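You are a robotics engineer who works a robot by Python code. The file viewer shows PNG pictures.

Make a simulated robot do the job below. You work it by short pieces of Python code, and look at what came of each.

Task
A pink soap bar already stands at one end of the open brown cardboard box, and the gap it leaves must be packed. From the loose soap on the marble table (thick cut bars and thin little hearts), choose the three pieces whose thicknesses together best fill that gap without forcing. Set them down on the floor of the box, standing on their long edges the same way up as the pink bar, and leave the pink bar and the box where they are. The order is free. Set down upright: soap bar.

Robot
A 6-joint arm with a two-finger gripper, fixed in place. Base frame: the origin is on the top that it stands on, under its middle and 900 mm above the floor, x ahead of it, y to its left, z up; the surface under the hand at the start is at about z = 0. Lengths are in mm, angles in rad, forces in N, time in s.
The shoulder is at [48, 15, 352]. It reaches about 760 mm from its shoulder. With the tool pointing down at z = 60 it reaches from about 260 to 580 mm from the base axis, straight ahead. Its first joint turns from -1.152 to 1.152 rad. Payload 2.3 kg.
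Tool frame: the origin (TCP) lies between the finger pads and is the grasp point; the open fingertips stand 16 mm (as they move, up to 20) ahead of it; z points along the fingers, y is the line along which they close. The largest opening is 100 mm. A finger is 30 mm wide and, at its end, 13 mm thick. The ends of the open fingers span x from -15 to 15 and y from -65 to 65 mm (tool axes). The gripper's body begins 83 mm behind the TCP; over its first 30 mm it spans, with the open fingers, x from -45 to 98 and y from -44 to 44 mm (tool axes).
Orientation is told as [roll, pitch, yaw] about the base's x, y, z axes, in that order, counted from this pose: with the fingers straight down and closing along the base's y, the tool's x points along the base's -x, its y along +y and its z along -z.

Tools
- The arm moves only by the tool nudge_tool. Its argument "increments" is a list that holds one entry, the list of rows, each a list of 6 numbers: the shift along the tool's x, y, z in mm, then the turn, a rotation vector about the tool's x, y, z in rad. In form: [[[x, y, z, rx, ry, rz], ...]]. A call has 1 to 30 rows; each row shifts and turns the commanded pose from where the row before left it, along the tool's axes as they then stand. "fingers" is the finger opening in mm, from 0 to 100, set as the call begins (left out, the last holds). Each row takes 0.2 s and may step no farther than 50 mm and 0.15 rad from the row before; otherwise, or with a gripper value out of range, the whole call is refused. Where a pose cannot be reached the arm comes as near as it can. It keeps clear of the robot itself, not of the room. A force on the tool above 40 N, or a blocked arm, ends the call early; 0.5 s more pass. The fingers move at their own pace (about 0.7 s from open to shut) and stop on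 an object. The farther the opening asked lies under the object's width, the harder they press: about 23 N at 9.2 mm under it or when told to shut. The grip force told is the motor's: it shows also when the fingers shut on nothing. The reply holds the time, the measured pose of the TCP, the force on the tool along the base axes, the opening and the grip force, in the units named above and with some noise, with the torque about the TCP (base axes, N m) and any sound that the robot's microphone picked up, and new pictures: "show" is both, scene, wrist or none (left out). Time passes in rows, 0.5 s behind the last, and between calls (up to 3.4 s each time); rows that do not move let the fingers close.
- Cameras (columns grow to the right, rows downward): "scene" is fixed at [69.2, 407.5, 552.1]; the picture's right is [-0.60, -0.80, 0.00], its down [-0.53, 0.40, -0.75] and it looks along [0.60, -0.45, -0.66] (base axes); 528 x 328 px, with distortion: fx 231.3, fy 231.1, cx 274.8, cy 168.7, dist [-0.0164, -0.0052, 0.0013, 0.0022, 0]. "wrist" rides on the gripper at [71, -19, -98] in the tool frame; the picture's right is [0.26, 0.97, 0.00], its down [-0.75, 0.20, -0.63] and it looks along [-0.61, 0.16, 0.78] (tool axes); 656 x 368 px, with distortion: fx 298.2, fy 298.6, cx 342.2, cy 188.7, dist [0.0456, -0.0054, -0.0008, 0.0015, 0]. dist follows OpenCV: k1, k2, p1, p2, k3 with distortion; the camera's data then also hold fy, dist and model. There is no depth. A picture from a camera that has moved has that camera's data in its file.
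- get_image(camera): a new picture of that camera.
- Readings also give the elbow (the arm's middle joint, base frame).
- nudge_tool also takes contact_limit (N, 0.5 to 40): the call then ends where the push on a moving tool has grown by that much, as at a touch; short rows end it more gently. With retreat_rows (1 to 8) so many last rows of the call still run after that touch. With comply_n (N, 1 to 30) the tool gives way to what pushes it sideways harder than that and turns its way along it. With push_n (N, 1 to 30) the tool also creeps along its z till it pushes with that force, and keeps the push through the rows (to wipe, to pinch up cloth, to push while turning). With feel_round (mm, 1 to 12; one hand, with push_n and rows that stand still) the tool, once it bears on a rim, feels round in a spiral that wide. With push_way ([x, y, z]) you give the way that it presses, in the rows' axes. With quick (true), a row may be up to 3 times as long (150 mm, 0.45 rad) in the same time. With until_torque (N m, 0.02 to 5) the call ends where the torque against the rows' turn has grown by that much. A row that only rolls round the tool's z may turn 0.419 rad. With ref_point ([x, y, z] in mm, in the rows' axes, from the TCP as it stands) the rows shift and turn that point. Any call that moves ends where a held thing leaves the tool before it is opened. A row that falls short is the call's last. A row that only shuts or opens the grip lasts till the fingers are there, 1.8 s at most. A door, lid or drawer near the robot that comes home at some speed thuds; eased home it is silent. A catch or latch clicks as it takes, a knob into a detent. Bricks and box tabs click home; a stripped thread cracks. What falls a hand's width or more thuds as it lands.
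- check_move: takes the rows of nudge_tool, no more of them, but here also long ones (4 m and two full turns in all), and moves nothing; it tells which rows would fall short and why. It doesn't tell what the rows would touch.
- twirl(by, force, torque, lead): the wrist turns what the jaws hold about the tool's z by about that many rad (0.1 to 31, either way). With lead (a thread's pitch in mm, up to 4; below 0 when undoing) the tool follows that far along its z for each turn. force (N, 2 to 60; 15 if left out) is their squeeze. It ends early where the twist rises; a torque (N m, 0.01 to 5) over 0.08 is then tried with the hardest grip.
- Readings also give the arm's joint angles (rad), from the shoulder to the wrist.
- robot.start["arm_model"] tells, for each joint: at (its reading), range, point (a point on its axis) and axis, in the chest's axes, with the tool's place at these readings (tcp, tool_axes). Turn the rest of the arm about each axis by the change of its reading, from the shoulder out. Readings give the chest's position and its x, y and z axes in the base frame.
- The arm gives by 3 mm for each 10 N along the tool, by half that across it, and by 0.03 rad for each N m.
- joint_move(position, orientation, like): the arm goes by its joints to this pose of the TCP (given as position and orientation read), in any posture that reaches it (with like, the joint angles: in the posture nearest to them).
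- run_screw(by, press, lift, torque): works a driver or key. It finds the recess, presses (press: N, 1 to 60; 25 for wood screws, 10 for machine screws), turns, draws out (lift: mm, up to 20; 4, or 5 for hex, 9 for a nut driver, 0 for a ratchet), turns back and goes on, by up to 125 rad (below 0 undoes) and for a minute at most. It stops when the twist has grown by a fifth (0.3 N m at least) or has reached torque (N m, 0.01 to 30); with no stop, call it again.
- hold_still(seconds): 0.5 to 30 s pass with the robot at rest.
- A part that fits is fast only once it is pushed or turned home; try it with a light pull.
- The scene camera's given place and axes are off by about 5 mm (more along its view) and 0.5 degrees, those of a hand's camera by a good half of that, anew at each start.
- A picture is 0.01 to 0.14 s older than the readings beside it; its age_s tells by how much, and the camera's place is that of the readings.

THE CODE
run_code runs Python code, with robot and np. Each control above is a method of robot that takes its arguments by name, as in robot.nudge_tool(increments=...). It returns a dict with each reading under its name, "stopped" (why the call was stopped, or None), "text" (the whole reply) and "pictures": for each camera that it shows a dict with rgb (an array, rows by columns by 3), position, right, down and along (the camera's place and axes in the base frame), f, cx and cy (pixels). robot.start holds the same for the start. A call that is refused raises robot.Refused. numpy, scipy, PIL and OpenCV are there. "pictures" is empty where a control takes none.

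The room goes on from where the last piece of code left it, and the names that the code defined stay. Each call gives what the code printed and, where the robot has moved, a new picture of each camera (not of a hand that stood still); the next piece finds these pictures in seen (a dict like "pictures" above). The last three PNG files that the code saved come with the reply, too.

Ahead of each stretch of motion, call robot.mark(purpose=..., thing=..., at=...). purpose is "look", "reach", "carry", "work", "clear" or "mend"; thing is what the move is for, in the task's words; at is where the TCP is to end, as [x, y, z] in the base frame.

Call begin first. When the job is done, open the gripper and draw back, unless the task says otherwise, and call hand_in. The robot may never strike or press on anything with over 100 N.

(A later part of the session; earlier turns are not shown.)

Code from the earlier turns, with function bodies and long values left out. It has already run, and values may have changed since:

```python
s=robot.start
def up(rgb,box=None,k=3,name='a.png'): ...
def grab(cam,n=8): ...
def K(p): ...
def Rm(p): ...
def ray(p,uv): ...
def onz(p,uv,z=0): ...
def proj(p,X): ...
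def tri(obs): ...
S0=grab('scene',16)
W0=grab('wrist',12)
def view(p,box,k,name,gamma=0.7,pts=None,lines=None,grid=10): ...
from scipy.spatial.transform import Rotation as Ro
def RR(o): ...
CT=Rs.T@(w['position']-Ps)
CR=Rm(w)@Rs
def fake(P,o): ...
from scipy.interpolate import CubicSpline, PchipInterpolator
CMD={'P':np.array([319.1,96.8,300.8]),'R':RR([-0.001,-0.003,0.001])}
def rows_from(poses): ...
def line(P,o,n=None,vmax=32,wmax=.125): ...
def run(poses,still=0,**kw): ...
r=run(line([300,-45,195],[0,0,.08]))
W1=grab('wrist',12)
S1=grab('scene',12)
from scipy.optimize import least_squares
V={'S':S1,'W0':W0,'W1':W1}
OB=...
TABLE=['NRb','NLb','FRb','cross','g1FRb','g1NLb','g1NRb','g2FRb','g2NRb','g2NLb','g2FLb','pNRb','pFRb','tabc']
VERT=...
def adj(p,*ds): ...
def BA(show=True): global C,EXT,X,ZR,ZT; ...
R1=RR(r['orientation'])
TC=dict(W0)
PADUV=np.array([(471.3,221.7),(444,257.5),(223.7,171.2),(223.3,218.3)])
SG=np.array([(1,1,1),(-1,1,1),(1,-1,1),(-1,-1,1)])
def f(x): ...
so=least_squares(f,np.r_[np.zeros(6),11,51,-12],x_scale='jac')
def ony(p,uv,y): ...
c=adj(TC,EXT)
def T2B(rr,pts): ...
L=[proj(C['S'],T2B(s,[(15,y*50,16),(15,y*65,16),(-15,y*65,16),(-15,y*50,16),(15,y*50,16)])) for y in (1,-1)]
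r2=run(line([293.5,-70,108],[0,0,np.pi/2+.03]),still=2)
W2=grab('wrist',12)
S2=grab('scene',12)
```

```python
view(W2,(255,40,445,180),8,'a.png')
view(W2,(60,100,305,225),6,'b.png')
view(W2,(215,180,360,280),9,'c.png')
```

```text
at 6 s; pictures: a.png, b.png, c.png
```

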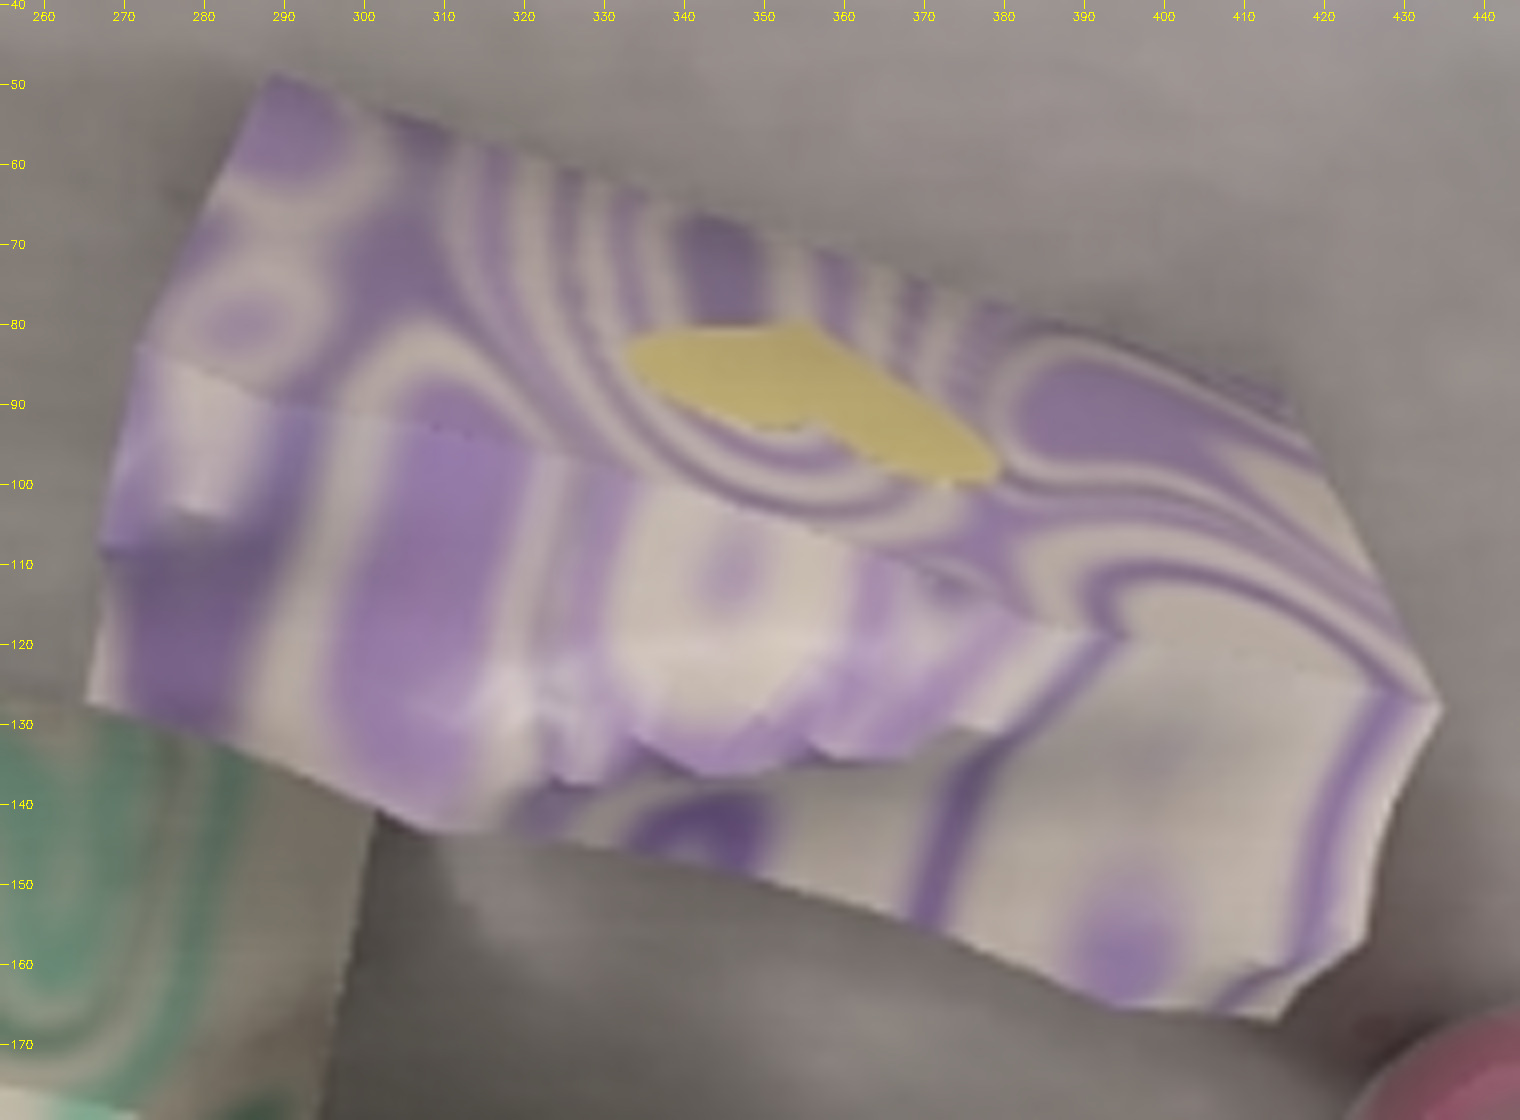

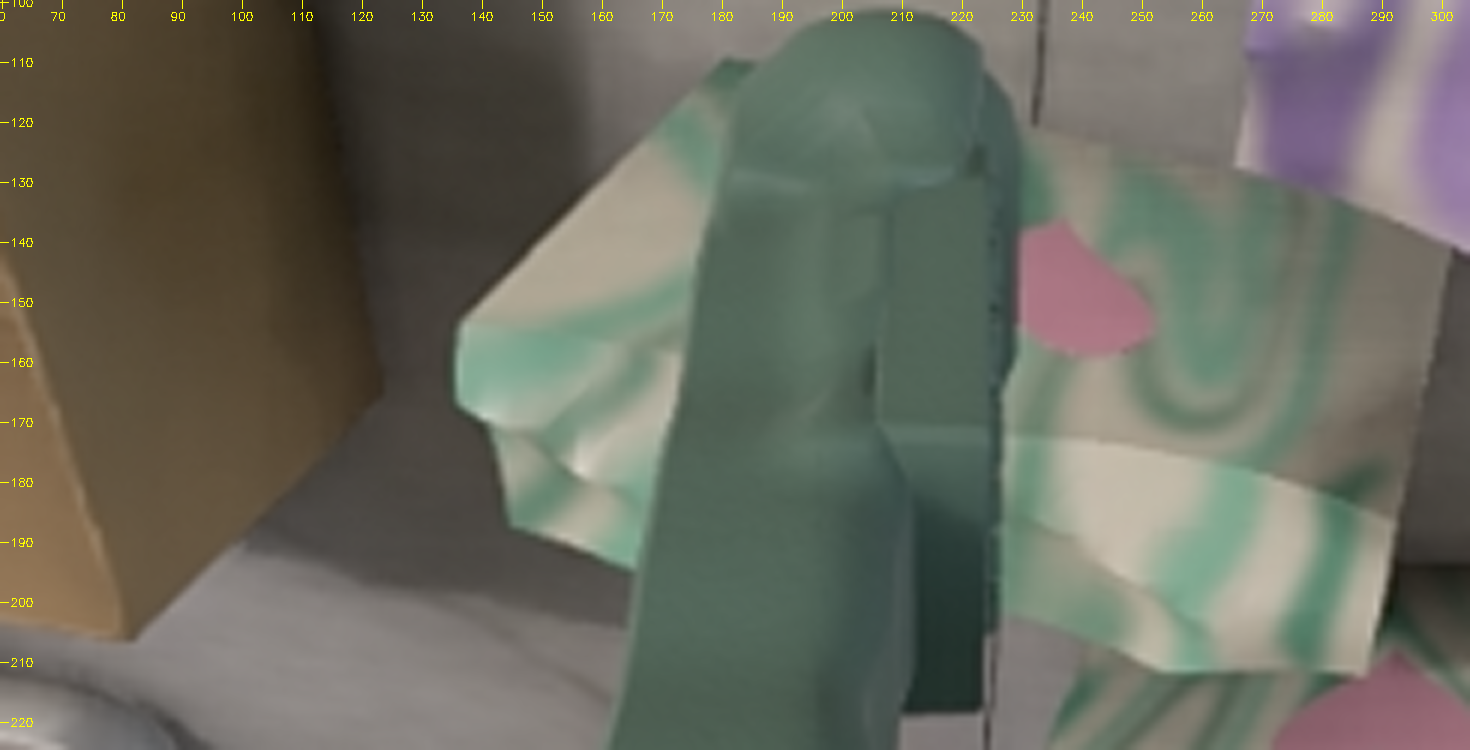

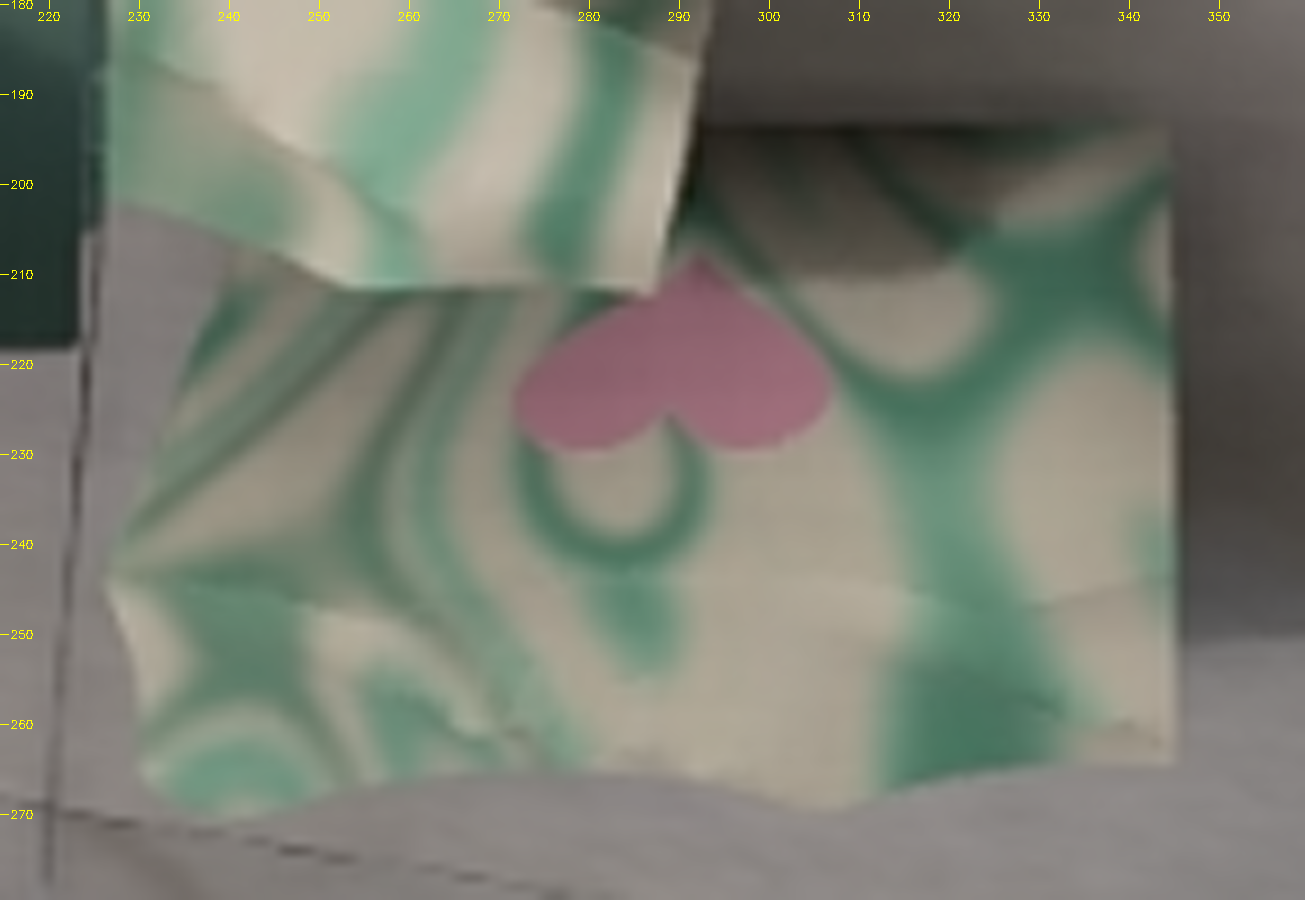

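```python
V['W2']=W2
def add(v,d):
    for n,u in d.items(): OB.setdefault(n,{})[v]=u
add('W2',{'pFLb':(288.3,48.3),'pNLb':(415.5,88.8),'pFLt':(271.5,82.5),'pFRt':(265.2,127.3),'pNLt':(435,127.7),'pNRt':(414.2,167.2),
'NRb':(123.7,165.3),'NRt':(81.8,206.6),'g1FLb':(180.5,109),'g1FLt':(136,153.3),'g1FRt':(144.7,187),'g1NLt':(292.5,186.5),'g1NRt':(287.2,212.3),
'g2NLb':(344.7,193.3),'g2NLt':(345.3,244),'g2NRt':(345.3,264.7),'g2FLt':(226.2,244),'cross':(220.3,269.7)})
add('S',{'pNLt':(373.3,196)})
TABLE+=['pFLb','pNLb'];VERT+=[('pFLt','pFLb'),('pNLt','pNLb'),('pNRt','pNRb')]
BA()
c=adj(TC,EXT);print(c['position'])
for z in (-18,-22,-26):
    Q=onz(c,PADUV,z);print(z,Q[:,:2].round(1).tolist(),Q.mean(0))
R2=RR(r2['orientation']);print(R2.T@(W2['position']-r2['position']),(Rm(W2)@R2*100))
```

```text
cost 30.06659481035067 scene [ 3.24  1.2  -6.62] [-3.06 -1.7   1.11] ext [-0.72 -1.7  -1.03] [ 0.74 -3.06  1.13] zt 1.9119400196662109 2.5629856405886056 rim 51.26488840383366 2.477696036261442
W0 [-0.06 -0.08  0.14] [ 0.22 -0.61 -0.22]
W1 [ 0.16  0.08 -0.22] [-1.5   0.43  0.67]
W2 [-0.18 -0.16  0.04] [ 1.62 -1.13  0.05]
NRt [445.8  44.   51.2] [1.2 1.  2.5] {'S': [0.3, 0.1], 'W0': [-0.1, -0.0], 'W1': [-0.1, 0.2], 'W2': [-0.0, -0.0]}
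NRb [445.9  43.8   2. ] [1.2 1.  2.6] {'S': [-0.1, -0.0], 'W0': [0.2, 0.0], 'W1': [0.1, 0.1], 'W2': [0.1, -0.1]}
FRt [553.1  43.6  51.3] [1.8 1.3 2.5] {'S': [0.1, -0.4], 'W0': [0.1, -0.2], 'W1': [0.0, -0.0]}
NLt [446.1 -84.6  51.3] [1.2 1.1 2.5] {'S': [0.1, -0.3], 'W0': [-0.1, 0.5], 'W1': [0.2, -0.5]}
NLb [446.2 -84.5   1.9] [1.2 1.1 2.6] {'S': [0.5, 0.2], 'W0': [-0.2, 0.1], 'W1': [0.2, 0.1]}
FLt [553.8 -84.8  51.3] [2.  1.4 2.5] {'W1': [0.0, 0.0]}
FRb [553.   43.5   1.9] [1.9 1.4 2.6] {'S': [-0.3, -0.2]}
cross [365.8 165.9   1.9] [1.3 1.4 2.6] {'S': [0.2, -0.4], 'W0': [0.0, 0.1], 'W1': [0.1, 0.1], 'W2': [0.1, -0.0]}
g1FRt [399.5   5.3  59.7] [1.  0.9 2.4] {'S': [-0.2, 0.2], 'W0': [-0.2, 0.0], 'W1': [-0.2, -0.1], 'W2': [0.1, 0.2]}
g1FLt [400.9 -20.5  60.9] [1.  0.9 2.4] {'S': [0.2, -0.0], 'W0': [0.3, -0.4], 'W1': [-0.0, -0.3], 'W2': [-0.3, 0.1]}
g1NRt [312.   2.  59.] [0.9 0.8 2.4] {'S': [0.2, 0.4], 'W0': [0.1, 0.2], 'W1': [-0.2, 0.0], 'W2': [0.1, 0.1]}
g1NLt [313.2 -23.9  62.6] [0.8 0.9 2.4] {'S': [0.8, -0.3], 'W1': [0.3, -0.4], 'W2': [-0.5, -0.0]}
g1FRb [399.    5.3   1.9] [1.1 1.  2.6] {'S': [-0.0, 0.4], 'W0': [-0.2, 0.6]}
g1NLb [313.3 -23.7   1.9] [0.9 0.9 2.6] {'W1': [-0.1, -0.1]}
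g1NRb [312.1   2.1   1.9] [0.9 0.9 2.6] {'W1': [-0.0, -0.1]}
g2FRt [340.5  70.9  64.5] [1.  1.  2.5] {'S': [0.1, 0.1], 'W0': [0.3, -0.9], 'W1': [-0.2, 0.5]}
g2FLt [349.3  46.6  58.9] [0.9 0.9 2.4] {'S': [-0.3, 0.1], 'W0': [-0.1, 0.0], 'W1': [0.2, 0.0], 'W2': [-0.0, -0.0]}
g2FRb [340.2  70.9   1.9] [1.  1.  2.6] {'S': [0.0, 0.4], 'W0': [-0.1, 0.3]}
g2NRt [258.   45.1  59. ] [1.  1.  2.4] {'S': [-0.1, 0.1], 'W1': [-0.1, 0.0], 'W2': [-0.1, 0.1]}
g2NLt [265.7  20.   60.1] [1.  0.9 2.4] {'S': [-0.0, -0.4], 'W1': [0.3, 0.0], 'W2': [-0.1, -0.2]}
g2NRb [258.2  45.2   1.9] [1.  1.  2.6] {'S': [0.5, 0.3], 'W1': [0.0, 0.0]}
g2NLb [265.8  20.1   2. ] [1.  0.9 2.6] {'W1': [0.0, -0.1], 'W2': [-0.1, -0.1]}
g2FLb [349.4  46.8   2. ] [1.  1.  2.6] {'W1': [-0.2, -0.2]}
pFRt [334.4 -56.8  58.7] [0.8 0.9 2.5] {'S': [-0.4, -0.3], 'W1': [-0.0, 0.1], 'W2': [0.3, 0.0]}
pFLt [334.3 -82.7  60.7] [0.8 0.9 2.5] {'S': [0.1, 0.7], 'W1': [-0.1, 0.6], 'W2': [0.2, -0.1]}
pNRb [247.7 -58.2   1.9] [1.5 1.8 2.6] {'S': [-0.3, 0.0]}
pFRb [334.  -56.9   1.9] [1.  1.  2.6] {'S': [-0.8, -0.9]}
kNRt [457.4 -54.8  61. ] [2.1 1.1 3.1] {'S': [-0.2, -0.5], 'W1': [0.1, -0.1]}
kNLt [456.6 -81.2  63.5] [2.2 1.1 3.1] {'S': [-0.1, -0.3], 'W1': [0.0, -0.1]}
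kFRt [545.6 -55.1  62.4] [2.8 1.3 3.1] {'S': [-0.0, -0.2], 'W1': [0.0, -0.1]}
kFLt [544.  -81.5  67.3] [3.  1.4 3.1] {'S': [0.1, 0.7], 'W1': [-0.1, 0.2]}
tabc [ 669.2 -138.6    1.9] [2.6 1.9 2.6] {'S': [-0.4, 0.3], 'W0': [-0.0, -0.4], 'W1': [-0.1, 0.4]}
pFLb [334.5 -82.9   1.9] [0.9 0.9 2.6] {'W2': [0.1, 0.1]}
pNLb [246.7 -82.7   1.9] [1.1 1.  2.6] {'W2': [-0.1, -0.1]}
pNLt [246.8 -82.9  58.9] [1.1 1.  2.5] {'W2': [0.0, 0.1], 'S': [0.0, 0.3]}
pNRt [247.8 -58.1  62.1] [1.6 1.8 3.6] {'W2': [0.0, -0.0]}
g1FLb [401.2 -20.1   1.1] [1.  1.2 0.9] {'W2': [0.0, -0.0]}
[ 72.48 -20.93 -98.09]
-18 [[7.0, 46.5], [-14.9, 46.4], [7.1, -43.8], [-15.1, -43.6]] [ -3.97   1.36 -18.  ]
-22 [[10.3, 43.1], [-10.6, 43.1], [10.4, -42.7], [-10.7, -42.5]] [ -0.16   0.25 -22.  ]
-26 [[13.5, 39.7], [-6.2, 39.7], [13.7, -41.5], [-6.3, -41.3]] [  3.66  -0.87 -26.  ]
[ 70.83 -18.74 -97.36] [[ 25.63  96.66  -0.03]
 [-75.17  19.9  -62.87]
 [-60.77  16.13  77.77]]
at 6 s; pictures: none, as the robot has not moved
```

```python
def onx(p,uv,x):
    d=ray(p,uv); return p['position']+d*((x-p['position'][0])/d[:,0])[:,None]
print('right sil',ony(c,[(466,169),(459,176),(450,189),(442,202),(440.7,208),(442,216)],52))
print('left sil',onz(c,[(229.3,122),(229.3,140),(229,158)],8))
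print('left dots',onz(c,[(226.3,176),(226,203)],-20))
print('R pad side',onx(c,[(471.3,221.7),(467,180),(469,169)],10.5))
print('L pad side',onx(c,[(223.7,171.2),(224,128),(223.5,111),(207,131),(206,171)],10.5))
for x in (10,13,15): print('L nail',x,onx(c,[(220,128),(223,107),(216,102),(207,100.5),(195,103),(183,112),(180,130)],x)[:,1:].round(1).tolist(),'R',onx(c,[(472,186),(470,167),(476,164.3),(486,167),(494,176),(499,198)],x)[:,1:].round(1).tolist())
# cup rim
from scipy.optimize import least_squares
uw=np.array([(470,150),(478,120),(510,96),(550,87),(578,97),(587,120),(575,150),(545,173),(510,181)]);us=np.array([(380.3,203),(387,198.3),(396,201),(402.5,209),(398,214.7),(387,212.5)])
def f(x): return np.r_[np.linalg.norm(onz(C['W2'],uw,x[2])[:,:2]-x[:2],axis=1)-x[3],np.linalg.norm(onz(C['S'],us,x[2])[:,:2]-x[:2],axis=1)-x[3]]
so=least_squares(f,[190,-80,60,30]);print('cup',so.x,so.fun)
view(W2,(170,90,240,175),13,'a.png',gamma=.5)
```

```text
right sil [[ 11.92  52.    11.46]
 [  6.7   52.    13.08]
 [ -1.62  52.    13.54]
 [-10.    52.    13.33]
 [-12.42  52.    11.5 ]
 [-13.59  52.     7.01]]
left sil [[ 10.38 -49.47   8.  ]
 [  2.32 -49.3    8.  ]
 [ -6.52 -49.21   8.  ]]
left dots [[  7.01 -42.42 -20.  ]
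 [ -5.02 -42.27 -20.  ]]
R pad side [[ 10.5   42.86 -22.28]
 [ 10.5   50.93   4.84]
 [ 10.5   55.42  14.65]]
L pad side [[ 10.5  -42.64 -22.13]
 [ 10.5  -49.87   2.68]
 [ 10.5  -53.72  15.14]
 [ 10.5  -54.33  -1.86]
 [ 10.5  -47.31 -23.73]]
L nail 10 [[-51.3, 2.9], [-55.1, 19.2], [-58.7, 22.0], [-62.1, 21.4], [-65.1, 16.9], [-66.1, 8.0], [-62.4, -4.2]] R [[52.4, 1.8], [57.3, 17.6], [61.9, 21.6], [67.0, 21.1], [68.2, 14.3], [63.0, -2.8]]
L nail 13 [[-49.9, -2.0], [-53.5, 13.6], [-56.9, 16.2], [-60.1, 15.7], [-63.0, 11.4], [-64.0, 2.9], [-60.4, -8.8]] R [[48.9, -3.0], [53.5, 12.1], [57.9, 15.8], [62.8, 15.4], [63.9, 8.9], [58.9, -7.4]]
L nail 15 [[-48.9, -5.2], [-52.4, 9.8], [-55.7, 12.4], [-58.8, 11.8], [-61.6, 7.7], [-62.5, -0.5], [-59.0, -11.8]] R [[46.6, -6.2], [51.0, 8.4], [55.3, 12.0], [59.9, 11.6], [61.1, 5.3], [56.2, -10.5]]
cup [195.77 -90.29  58.35  29.17] [ 0.05  2.37  0.8  -0.63 -1.16 -0.85  0.66  0.92 -0.29 -1.59 -0.15 -0.3
  0.78  0.64 -1.25]
at 6 s; pictures: a.png
```

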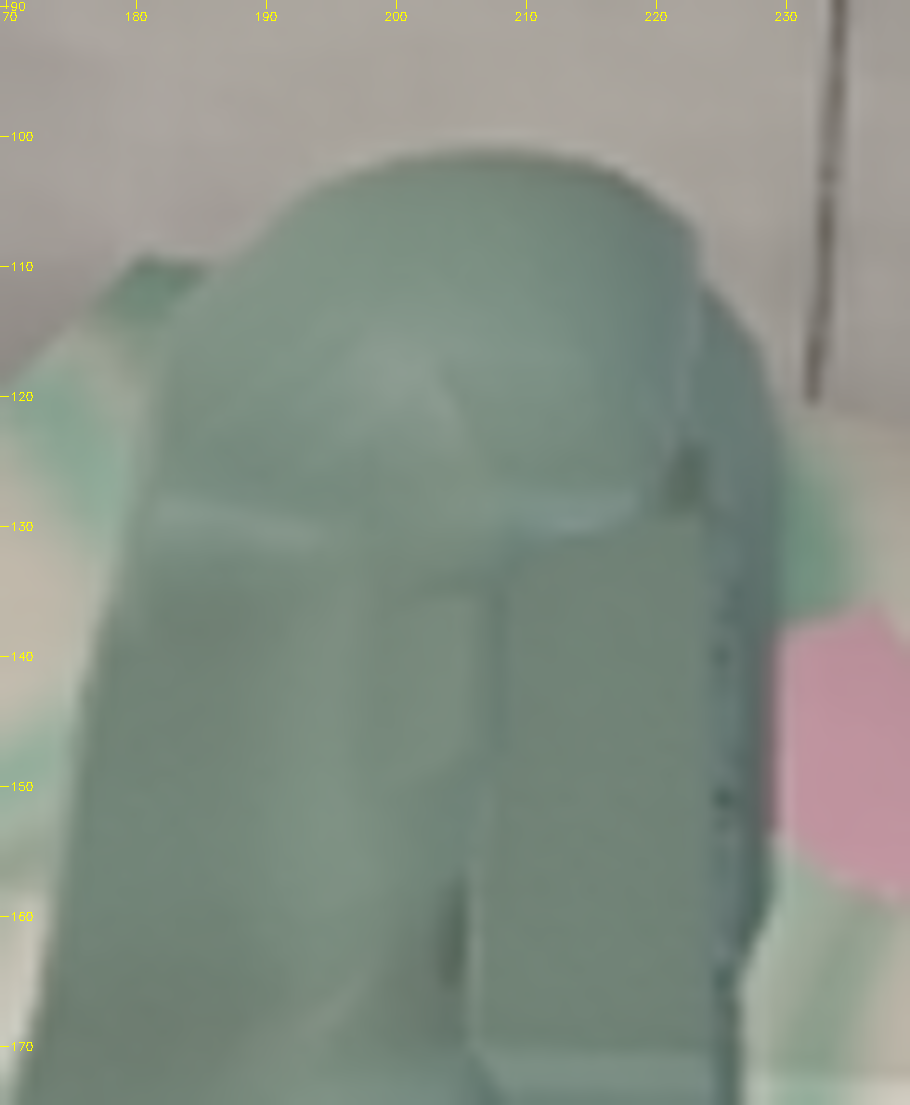

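```python
th=np.linspace(0,2*np.pi,60);cx,cy,cz,cr=so.x
circ=np.c_[cx+cr*np.cos(th),cy+cr*np.sin(th),np.full(60,cz)]
view(W2,(445,60,600,200),8,'a.png',lines=[proj(C['W2'],circ)])
view(S2,(370,190,410,230),22,'b.png',lines=[proj(C['S'],circ)])
for z in (55,58,61): print(onz(C['W2'],[(467.5,150),(469,135),(474,122),(469,162)],z))
```

```text
[[220.28 -73.79  55.  ]
 [224.78 -82.61  55.  ]
 [226.54 -90.3   55.  ]
 [214.92 -66.69  55.  ]]
[[222.19 -75.14  58.  ]
 [226.61 -83.79  58.  ]
 [228.33 -91.32  58.  ]
 [216.94 -68.19  58.  ]]
[[224.11 -76.5   61.  ]
 [228.43 -84.96  61.  ]
 [230.12 -92.35  61.  ]
 [218.96 -69.68  61.  ]]
at 6 s; pictures: a.png, b.png
```

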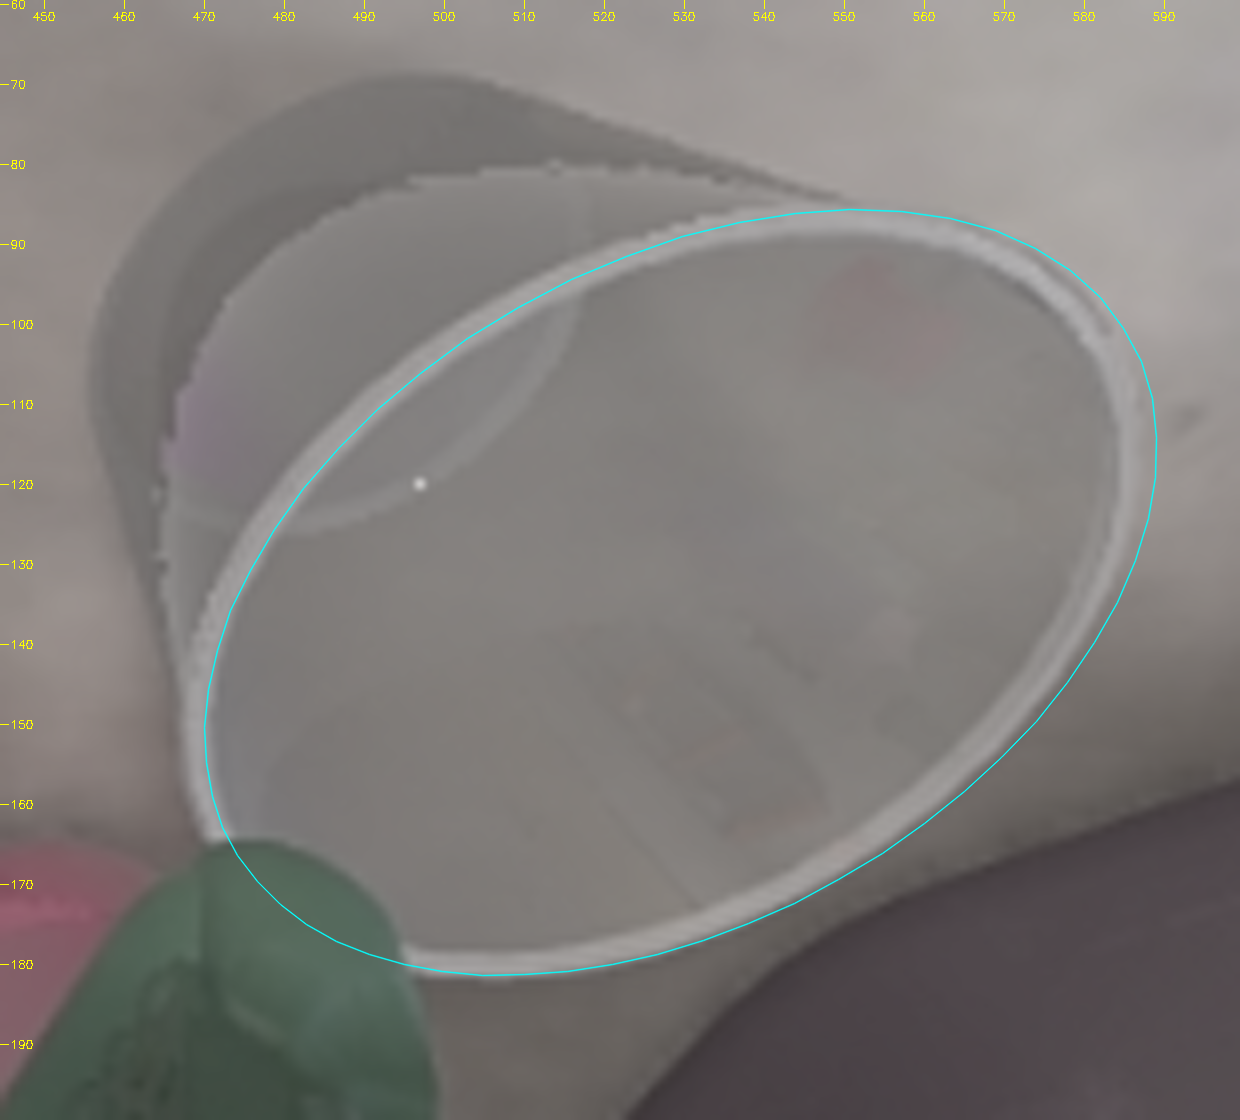

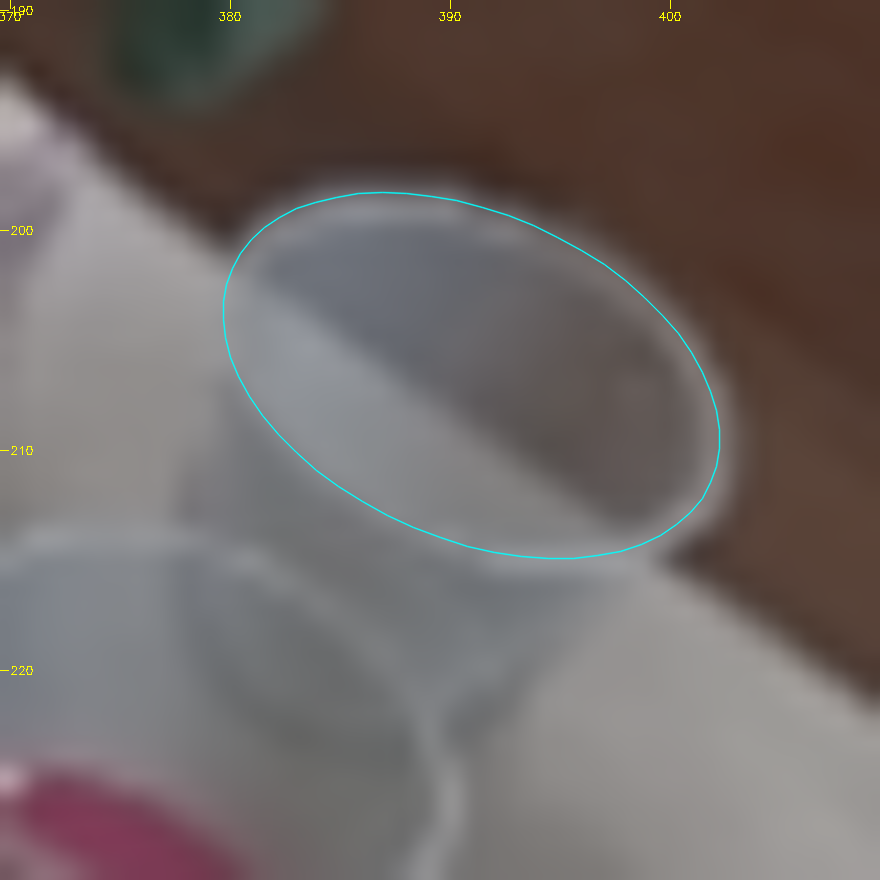

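```python
robot.mark(purpose='reach',thing='purple soap bar',at=[290.8,-69.8,67])
o=[0,0,np.pi/2]
poses=[(np.array(p,float),RR([0,0,np.pi/2+a])) for p,a in [((292.6,-69.9,103),.02),((291.6,-69.9,98),.008),((291,-69.9,93),0),((291,-69.9,88),0),((291,-69.9,83),0),((291,-69.9,78),0),((291,-69.9,73),0),((291,-69.9,69.5),0),((291,-69.9,67),0)]]
r3=run(poses,fingers=94,contact_limit=4)
W3=grab('wrist',12);S3=grab('scene',12)
view(W3,(170,40,600,280),3.5,'a.png',grid=20)
view(S3,(325,135,425,235),11,'b.png',gamma=.55)
```

```text
time: 7.9
position: [290.1, -69.1, 67.4]
orientation: [0.002, 0.0, 1.574]
ft_force: [0.0, -0.5, 0.0]
wrist_torque: [0.0, 0.01, -0.02]
width: 94.0
finger_force: 0.1
joint angles: [0.236, 0.864, 0.0, 2.358, -0.005, -0.079, -1.805]
elbow: [283.9, -68.7, 528.2]
joints allow a turn about the tool's z of: [4.887, -1.222]
chest position: [-0.7, 1.2, 352.7]
chest axes: [[1.0, 0.0, 0.0], [0.0, 1.0, 0.0], [0.0, 0.0, 1.0]]
at 8 s; pictures: scene, wrist, a.png, b.png
```

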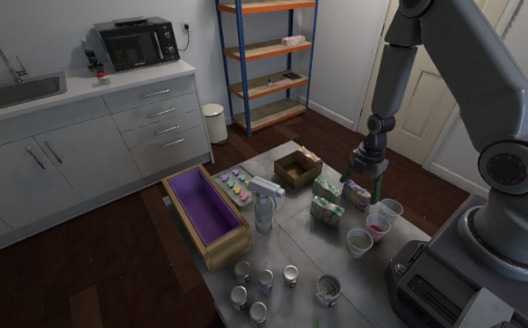

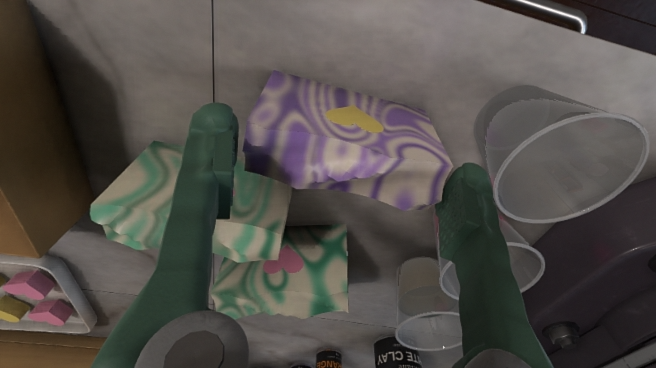

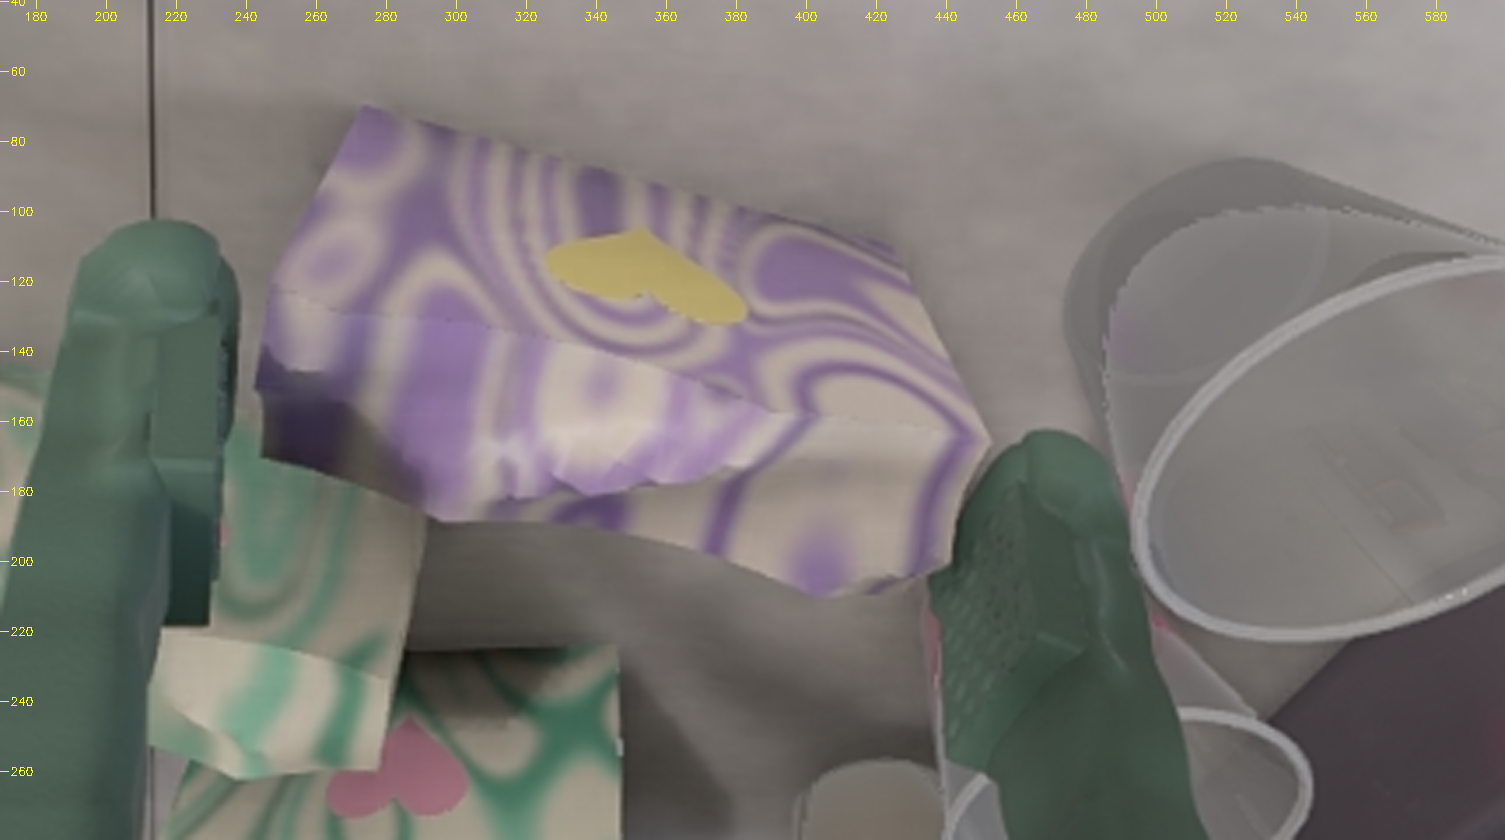

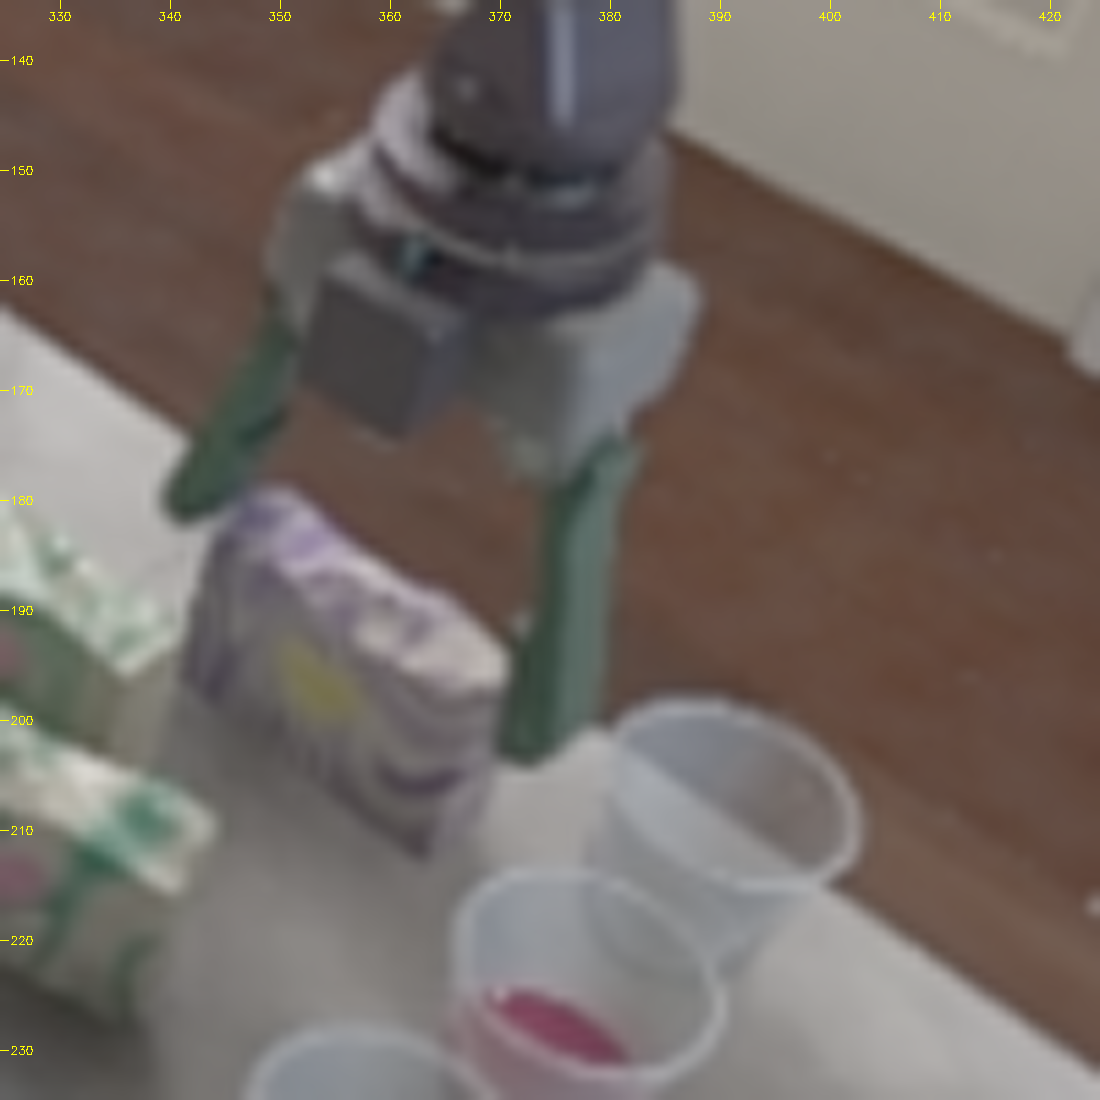

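```python
V['W3']=W3
add('W3',{'pFLb':(273.5,69.3),'pNLb':(425.3,110.5),'pFLt':(247.5,121),'pFRt':(244,170.3),'pNLt':(453.3,165.5),'pNRt':(426,206),'g1NLt':(282,234),'g1NRt':(278.3,259.5),'g2NLb':(346.5,224)})
BA(False);c=adj(TC,EXT)
def totool(v,P): return (np.array(P)-C[v]['position'])@Rm(C[v]).T@Rm(c)+c['position']
for n in ('pFLb','pNLb','pFLt','pFRt','pNLt','pNRt'): print(n,X[n],totool('W3',X[n]),proj(C['W3'],X[n])[0]-OB[n]['W3'])
print(onz(c,PADUV,-22))
print(ony(c,[(444,180),(441.5,200)],43.7))
```

```text
cost 40.0330452758769 scene [ 3.61  0.95 -7.76] [-3.36 -1.63  2.88] ext [-0.95 -2.18 -1.5 ] [ 0.19 -3.08  1.26] zt 1.8961554845556987 2.52296232601487 rim 51.19785692348554 2.4744699680909052
W0 [-0.01 -0.09  0.13] [ 0.45 -0.46 -0.17]
W1 [ 0.14  0.04 -0.22] [-1.17  0.74  0.55]
W2 [ 0.46 -0.16  0.35] [ 1.34 -0.46 -0.77]
W3 [-0.75  0.01 -0.31] [-0.53 -1.13  0.95]
pFLb [334.22 -83.42   1.87] [ 13.83 -43.58  66.74] [0.09 0.15]
pNLb [246.18 -83.11   1.95] [13.4  44.46 66.63] [-0.06 -0.28]
pFLt [333.84 -83.06  60.7 ] [ 13.25 -43.23   7.91] [-0.15 -0.24]
pFRt [334.14 -57.18  58.49] [-12.62 -43.56  10.22] [0.32 0.02]
pNLt [246.23 -83.37  58.58] [13.45 44.38  9.99] [-0.27  0.  ]
pNRt [243.65 -53.79  53.02] [-16.1   46.93  15.66] [0.35 0.42]
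[[ 10.72  42.8  -22.  ]
 [-10.17  42.76 -22.  ]
 [ 10.86 -43.09 -22.  ]
 [-10.28 -42.9  -22.  ]]
[[ 5.86 43.7   9.01]
 [-0.36 43.7   2.27]]
at 8 s; pictures: none, as the robot has not moved
```

```python
robot.mark(purpose='reach',thing='purple soap bar',at=[290.6,-70,65.3])
run([(np.array([290.7,-70.1,65.3]),RR(o))])
r4=run([],still=2,fingers=77)
W4=grab('wrist',12)
view(W4,(170,40,520,280),4,'a.png',grid=20)
```

```text
time: 8.4
position: [289.6, -69.3, 64.4]
orientation: [0.002, -0.001, 1.574]
ft_force: [-1.0, -0.5, 0.9]
wrist_torque: [0.0, 0.0, 0.02]
width: 94.0
finger_force: 0.1
joint angles: [0.236, 0.876, 0.0, 2.354, -0.003, -0.087, -1.805]
elbow: [288.0, -68.6, 521.6]
joints allow a turn about the tool's z of: [4.887, -1.222]
chest position: [-0.7, 1.2, 352.7]
chest axes: [[1.0, 0.0, 0.0], [0.0, 1.0, 0.0], [0.0, 0.0, 1.0]]
time: 9.2
position: [290.5, -71.5, 64.0]
orientation: [0.002, 0.0, 1.574]
ft_force: [1.0, 0.1, -0.2]
mean force: [0.23, 0.08, 0.32]
wrist_torque: [0.01, -0.01, 0.04]
width: 90.0
finger_force: 23.3
joint angles: [0.239, 0.876, 0.0, 2.356, -0.005, -0.091, -1.808]
elbow: [285.8, -67.6, 524.8]
joints allow a turn about the tool's z of: [4.887, -1.222]
chest position: [-0.7, 1.2, 352.7]
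chest axes: [[1.0, 0.0, 0.0], [0.0, 1.0, 0.0], [0.0, 0.0, 1.0]]
at 9 s; pictures: scene, wrist, a.png
```

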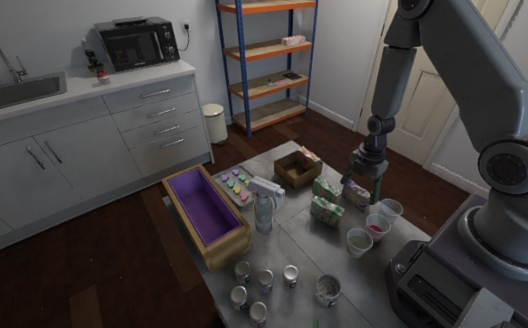

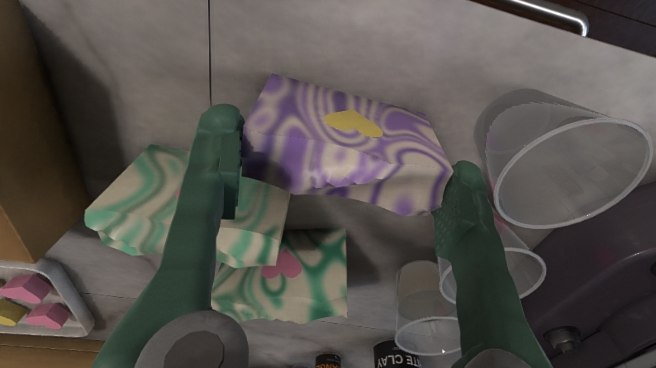

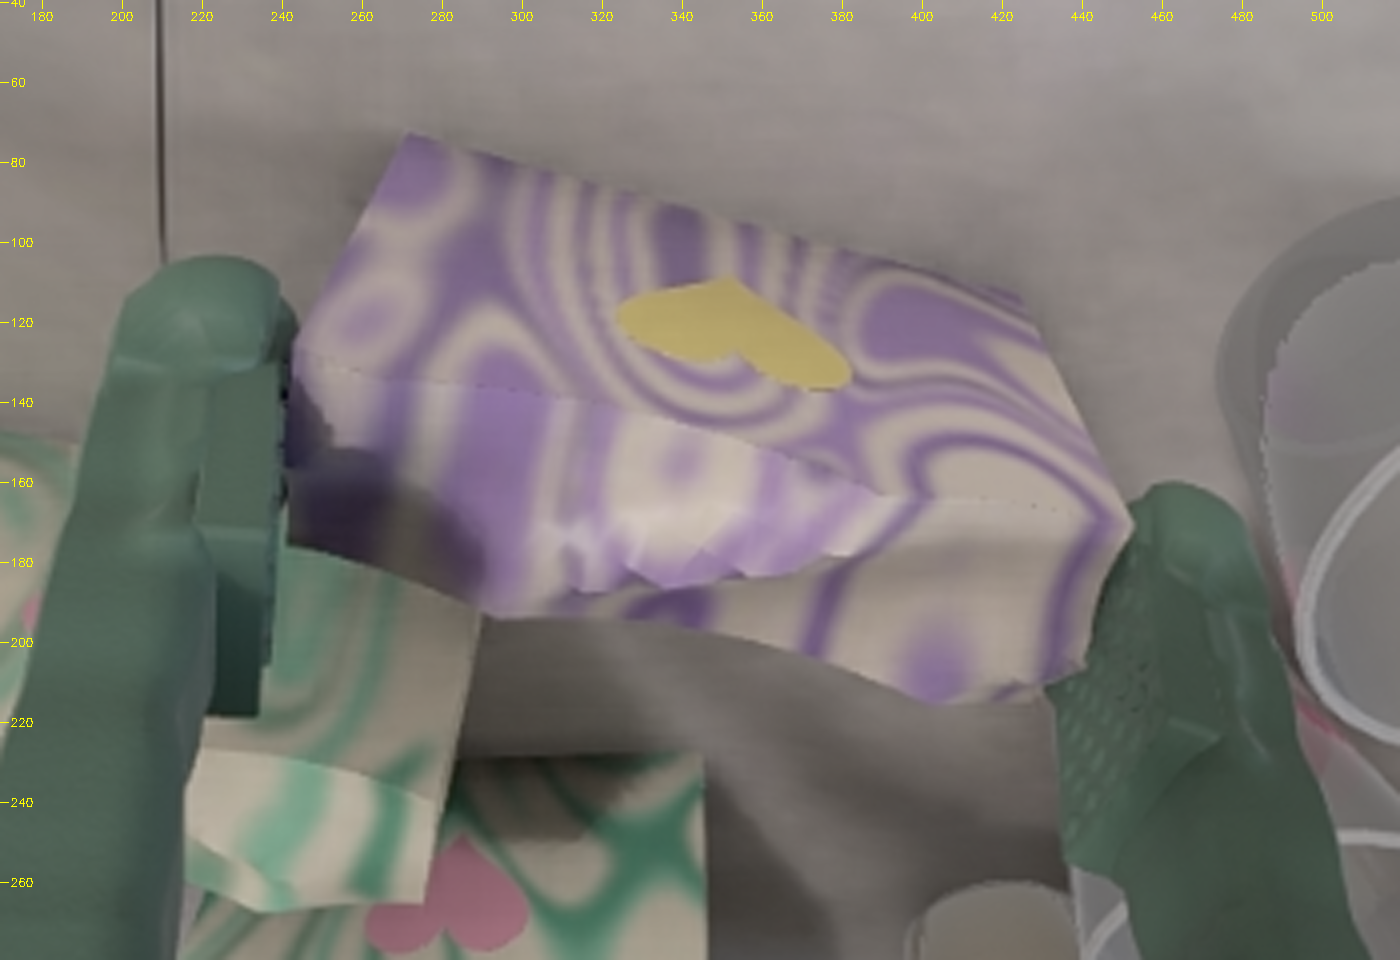

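```python
robot.mark(purpose='carry',thing='purple soap bar',at=[500,-38,66])
r5=run(line([290.7,-70.1,75],o,n=3))
W5=grab('wrist',12)
view(W5,(170,40,520,280),4,'a.png',grid=20)
```

```text
time: 10.2
position: [290.3, -70.7, 74.1]
orientation: [0.002, 0.0, 1.574]
ft_force: [0.4, -0.4, -1.2]
wrist_torque: [0.02, -0.01, 0.01]
width: 90.0
finger_force: 22.8
joint angles: [0.237, 0.836, 0.0, 2.37, -0.005, -0.063, -1.806]
elbow: [281.7, -66.0, 531.4]
joints allow a turn about the tool's z of: [4.887, -1.396]
chest position: [-0.7, 1.2, 352.7]
chest axes: [[1.0, 0.0, 0.0], [0.0, 1.0, 0.0], [0.0, 0.0, 1.0]]
at 10 s; pictures: scene, wrist, a.png
```

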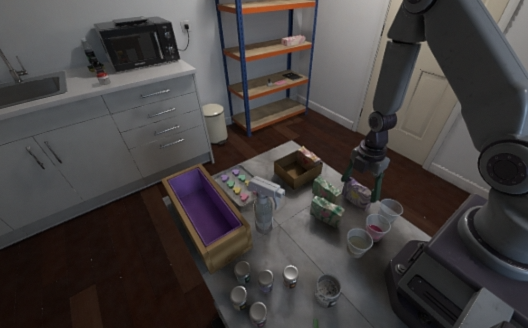

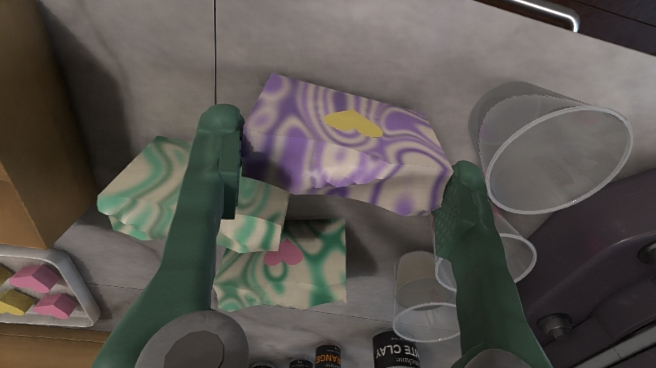

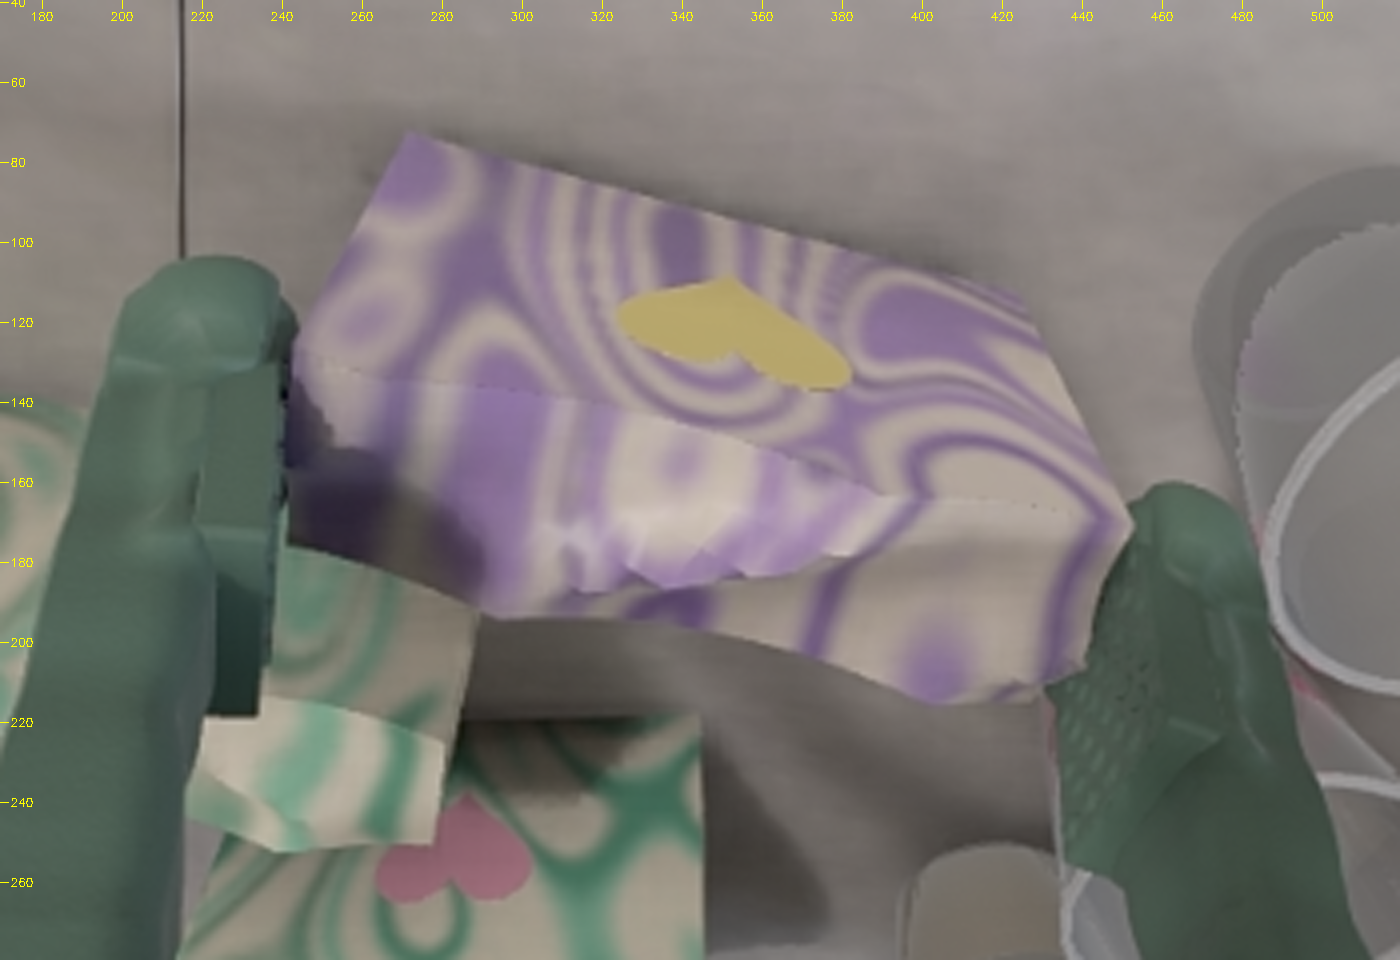

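```python
def curve(way,o2,vmax=28,n=None,rot=(0,1)):
    pts=np.vstack([CMD['P']]+[np.array(w,float) for w in way]);t=np.r_[0,np.cumsum(np.linalg.norm(np.diff(pts,axis=0),axis=1))]
    D=PchipInterpolator(t,pts)(np.linspace(0,t[-1],600));sl=np.r_[0,np.cumsum(np.linalg.norm(np.diff(D,axis=0),axis=1))]
    rv=Ro.from_matrix(CMD['R'].T@RR(o2)).as_rotvec()
    if n is None: n=int(np.ceil(1.35*sl[-1]/vmax))
    u=np.arange(1,n+1)/n;u=.3*u+.7*(3*u*u-2*u**3);out=[]
    for a in u:
        b=np.clip((a-rot[0])/(rot[1]-rot[0]),0,1)
        out.append((np.array([np.interp(a*sl[-1],sl,D[:,i]) for i in range(3)]),CMD['R']@Ro.from_rotvec(rv*b).as_matrix()))
    return out
ps=curve([(305,-70,115),(350,-66,146),(420,-52,153),(500,-38,140)],o)
print(np.array([p for p,_ in ps]).round())
r6=run(ps)
W6=grab('wrist',12);S6=grab('scene',12)
view(W6,(180,0,520,230),4.4,'a.png',grid=20)
view(S6,(255,100,345,195),11,'b.png')
```

```text
[[292. -70.  84.]
 [296. -70.  97.]
 [304. -70. 114.]
 [319. -69. 130.]
 [340. -67. 143.]
 [364. -64. 148.]
 [390. -58. 152.]
 [415. -53. 153.]
 [439. -49. 152.]
 [460. -45. 150.]
 [478. -42. 146.]
 [492. -39. 142.]
 [500. -38. 140.]]
time: 13.2
position: [498.8, -35.0, 140.1]
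orientation: [0.002, 0.0, 1.574]
ft_force: [-0.3, -0.9, -0.8]
wrist_torque: [-0.02, -0.03, 0.0]
width: 89.7
finger_force: 22.9
joint angles: [0.072, 0.953, 0.0, 1.384, 0.0, 0.808, -1.646]
elbow: [305.6, -21.7, 502.6]
joints allow a turn about the tool's z of: [4.538, -1.222]
chest position: [-0.7, 1.2, 352.7]
chest axes: [[1.0, 0.0, 0.0], [0.0, 1.0, 0.0], [0.0, 0.0, 1.0]]
at 13 s; pictures: scene, wrist, a.png, b.png
```

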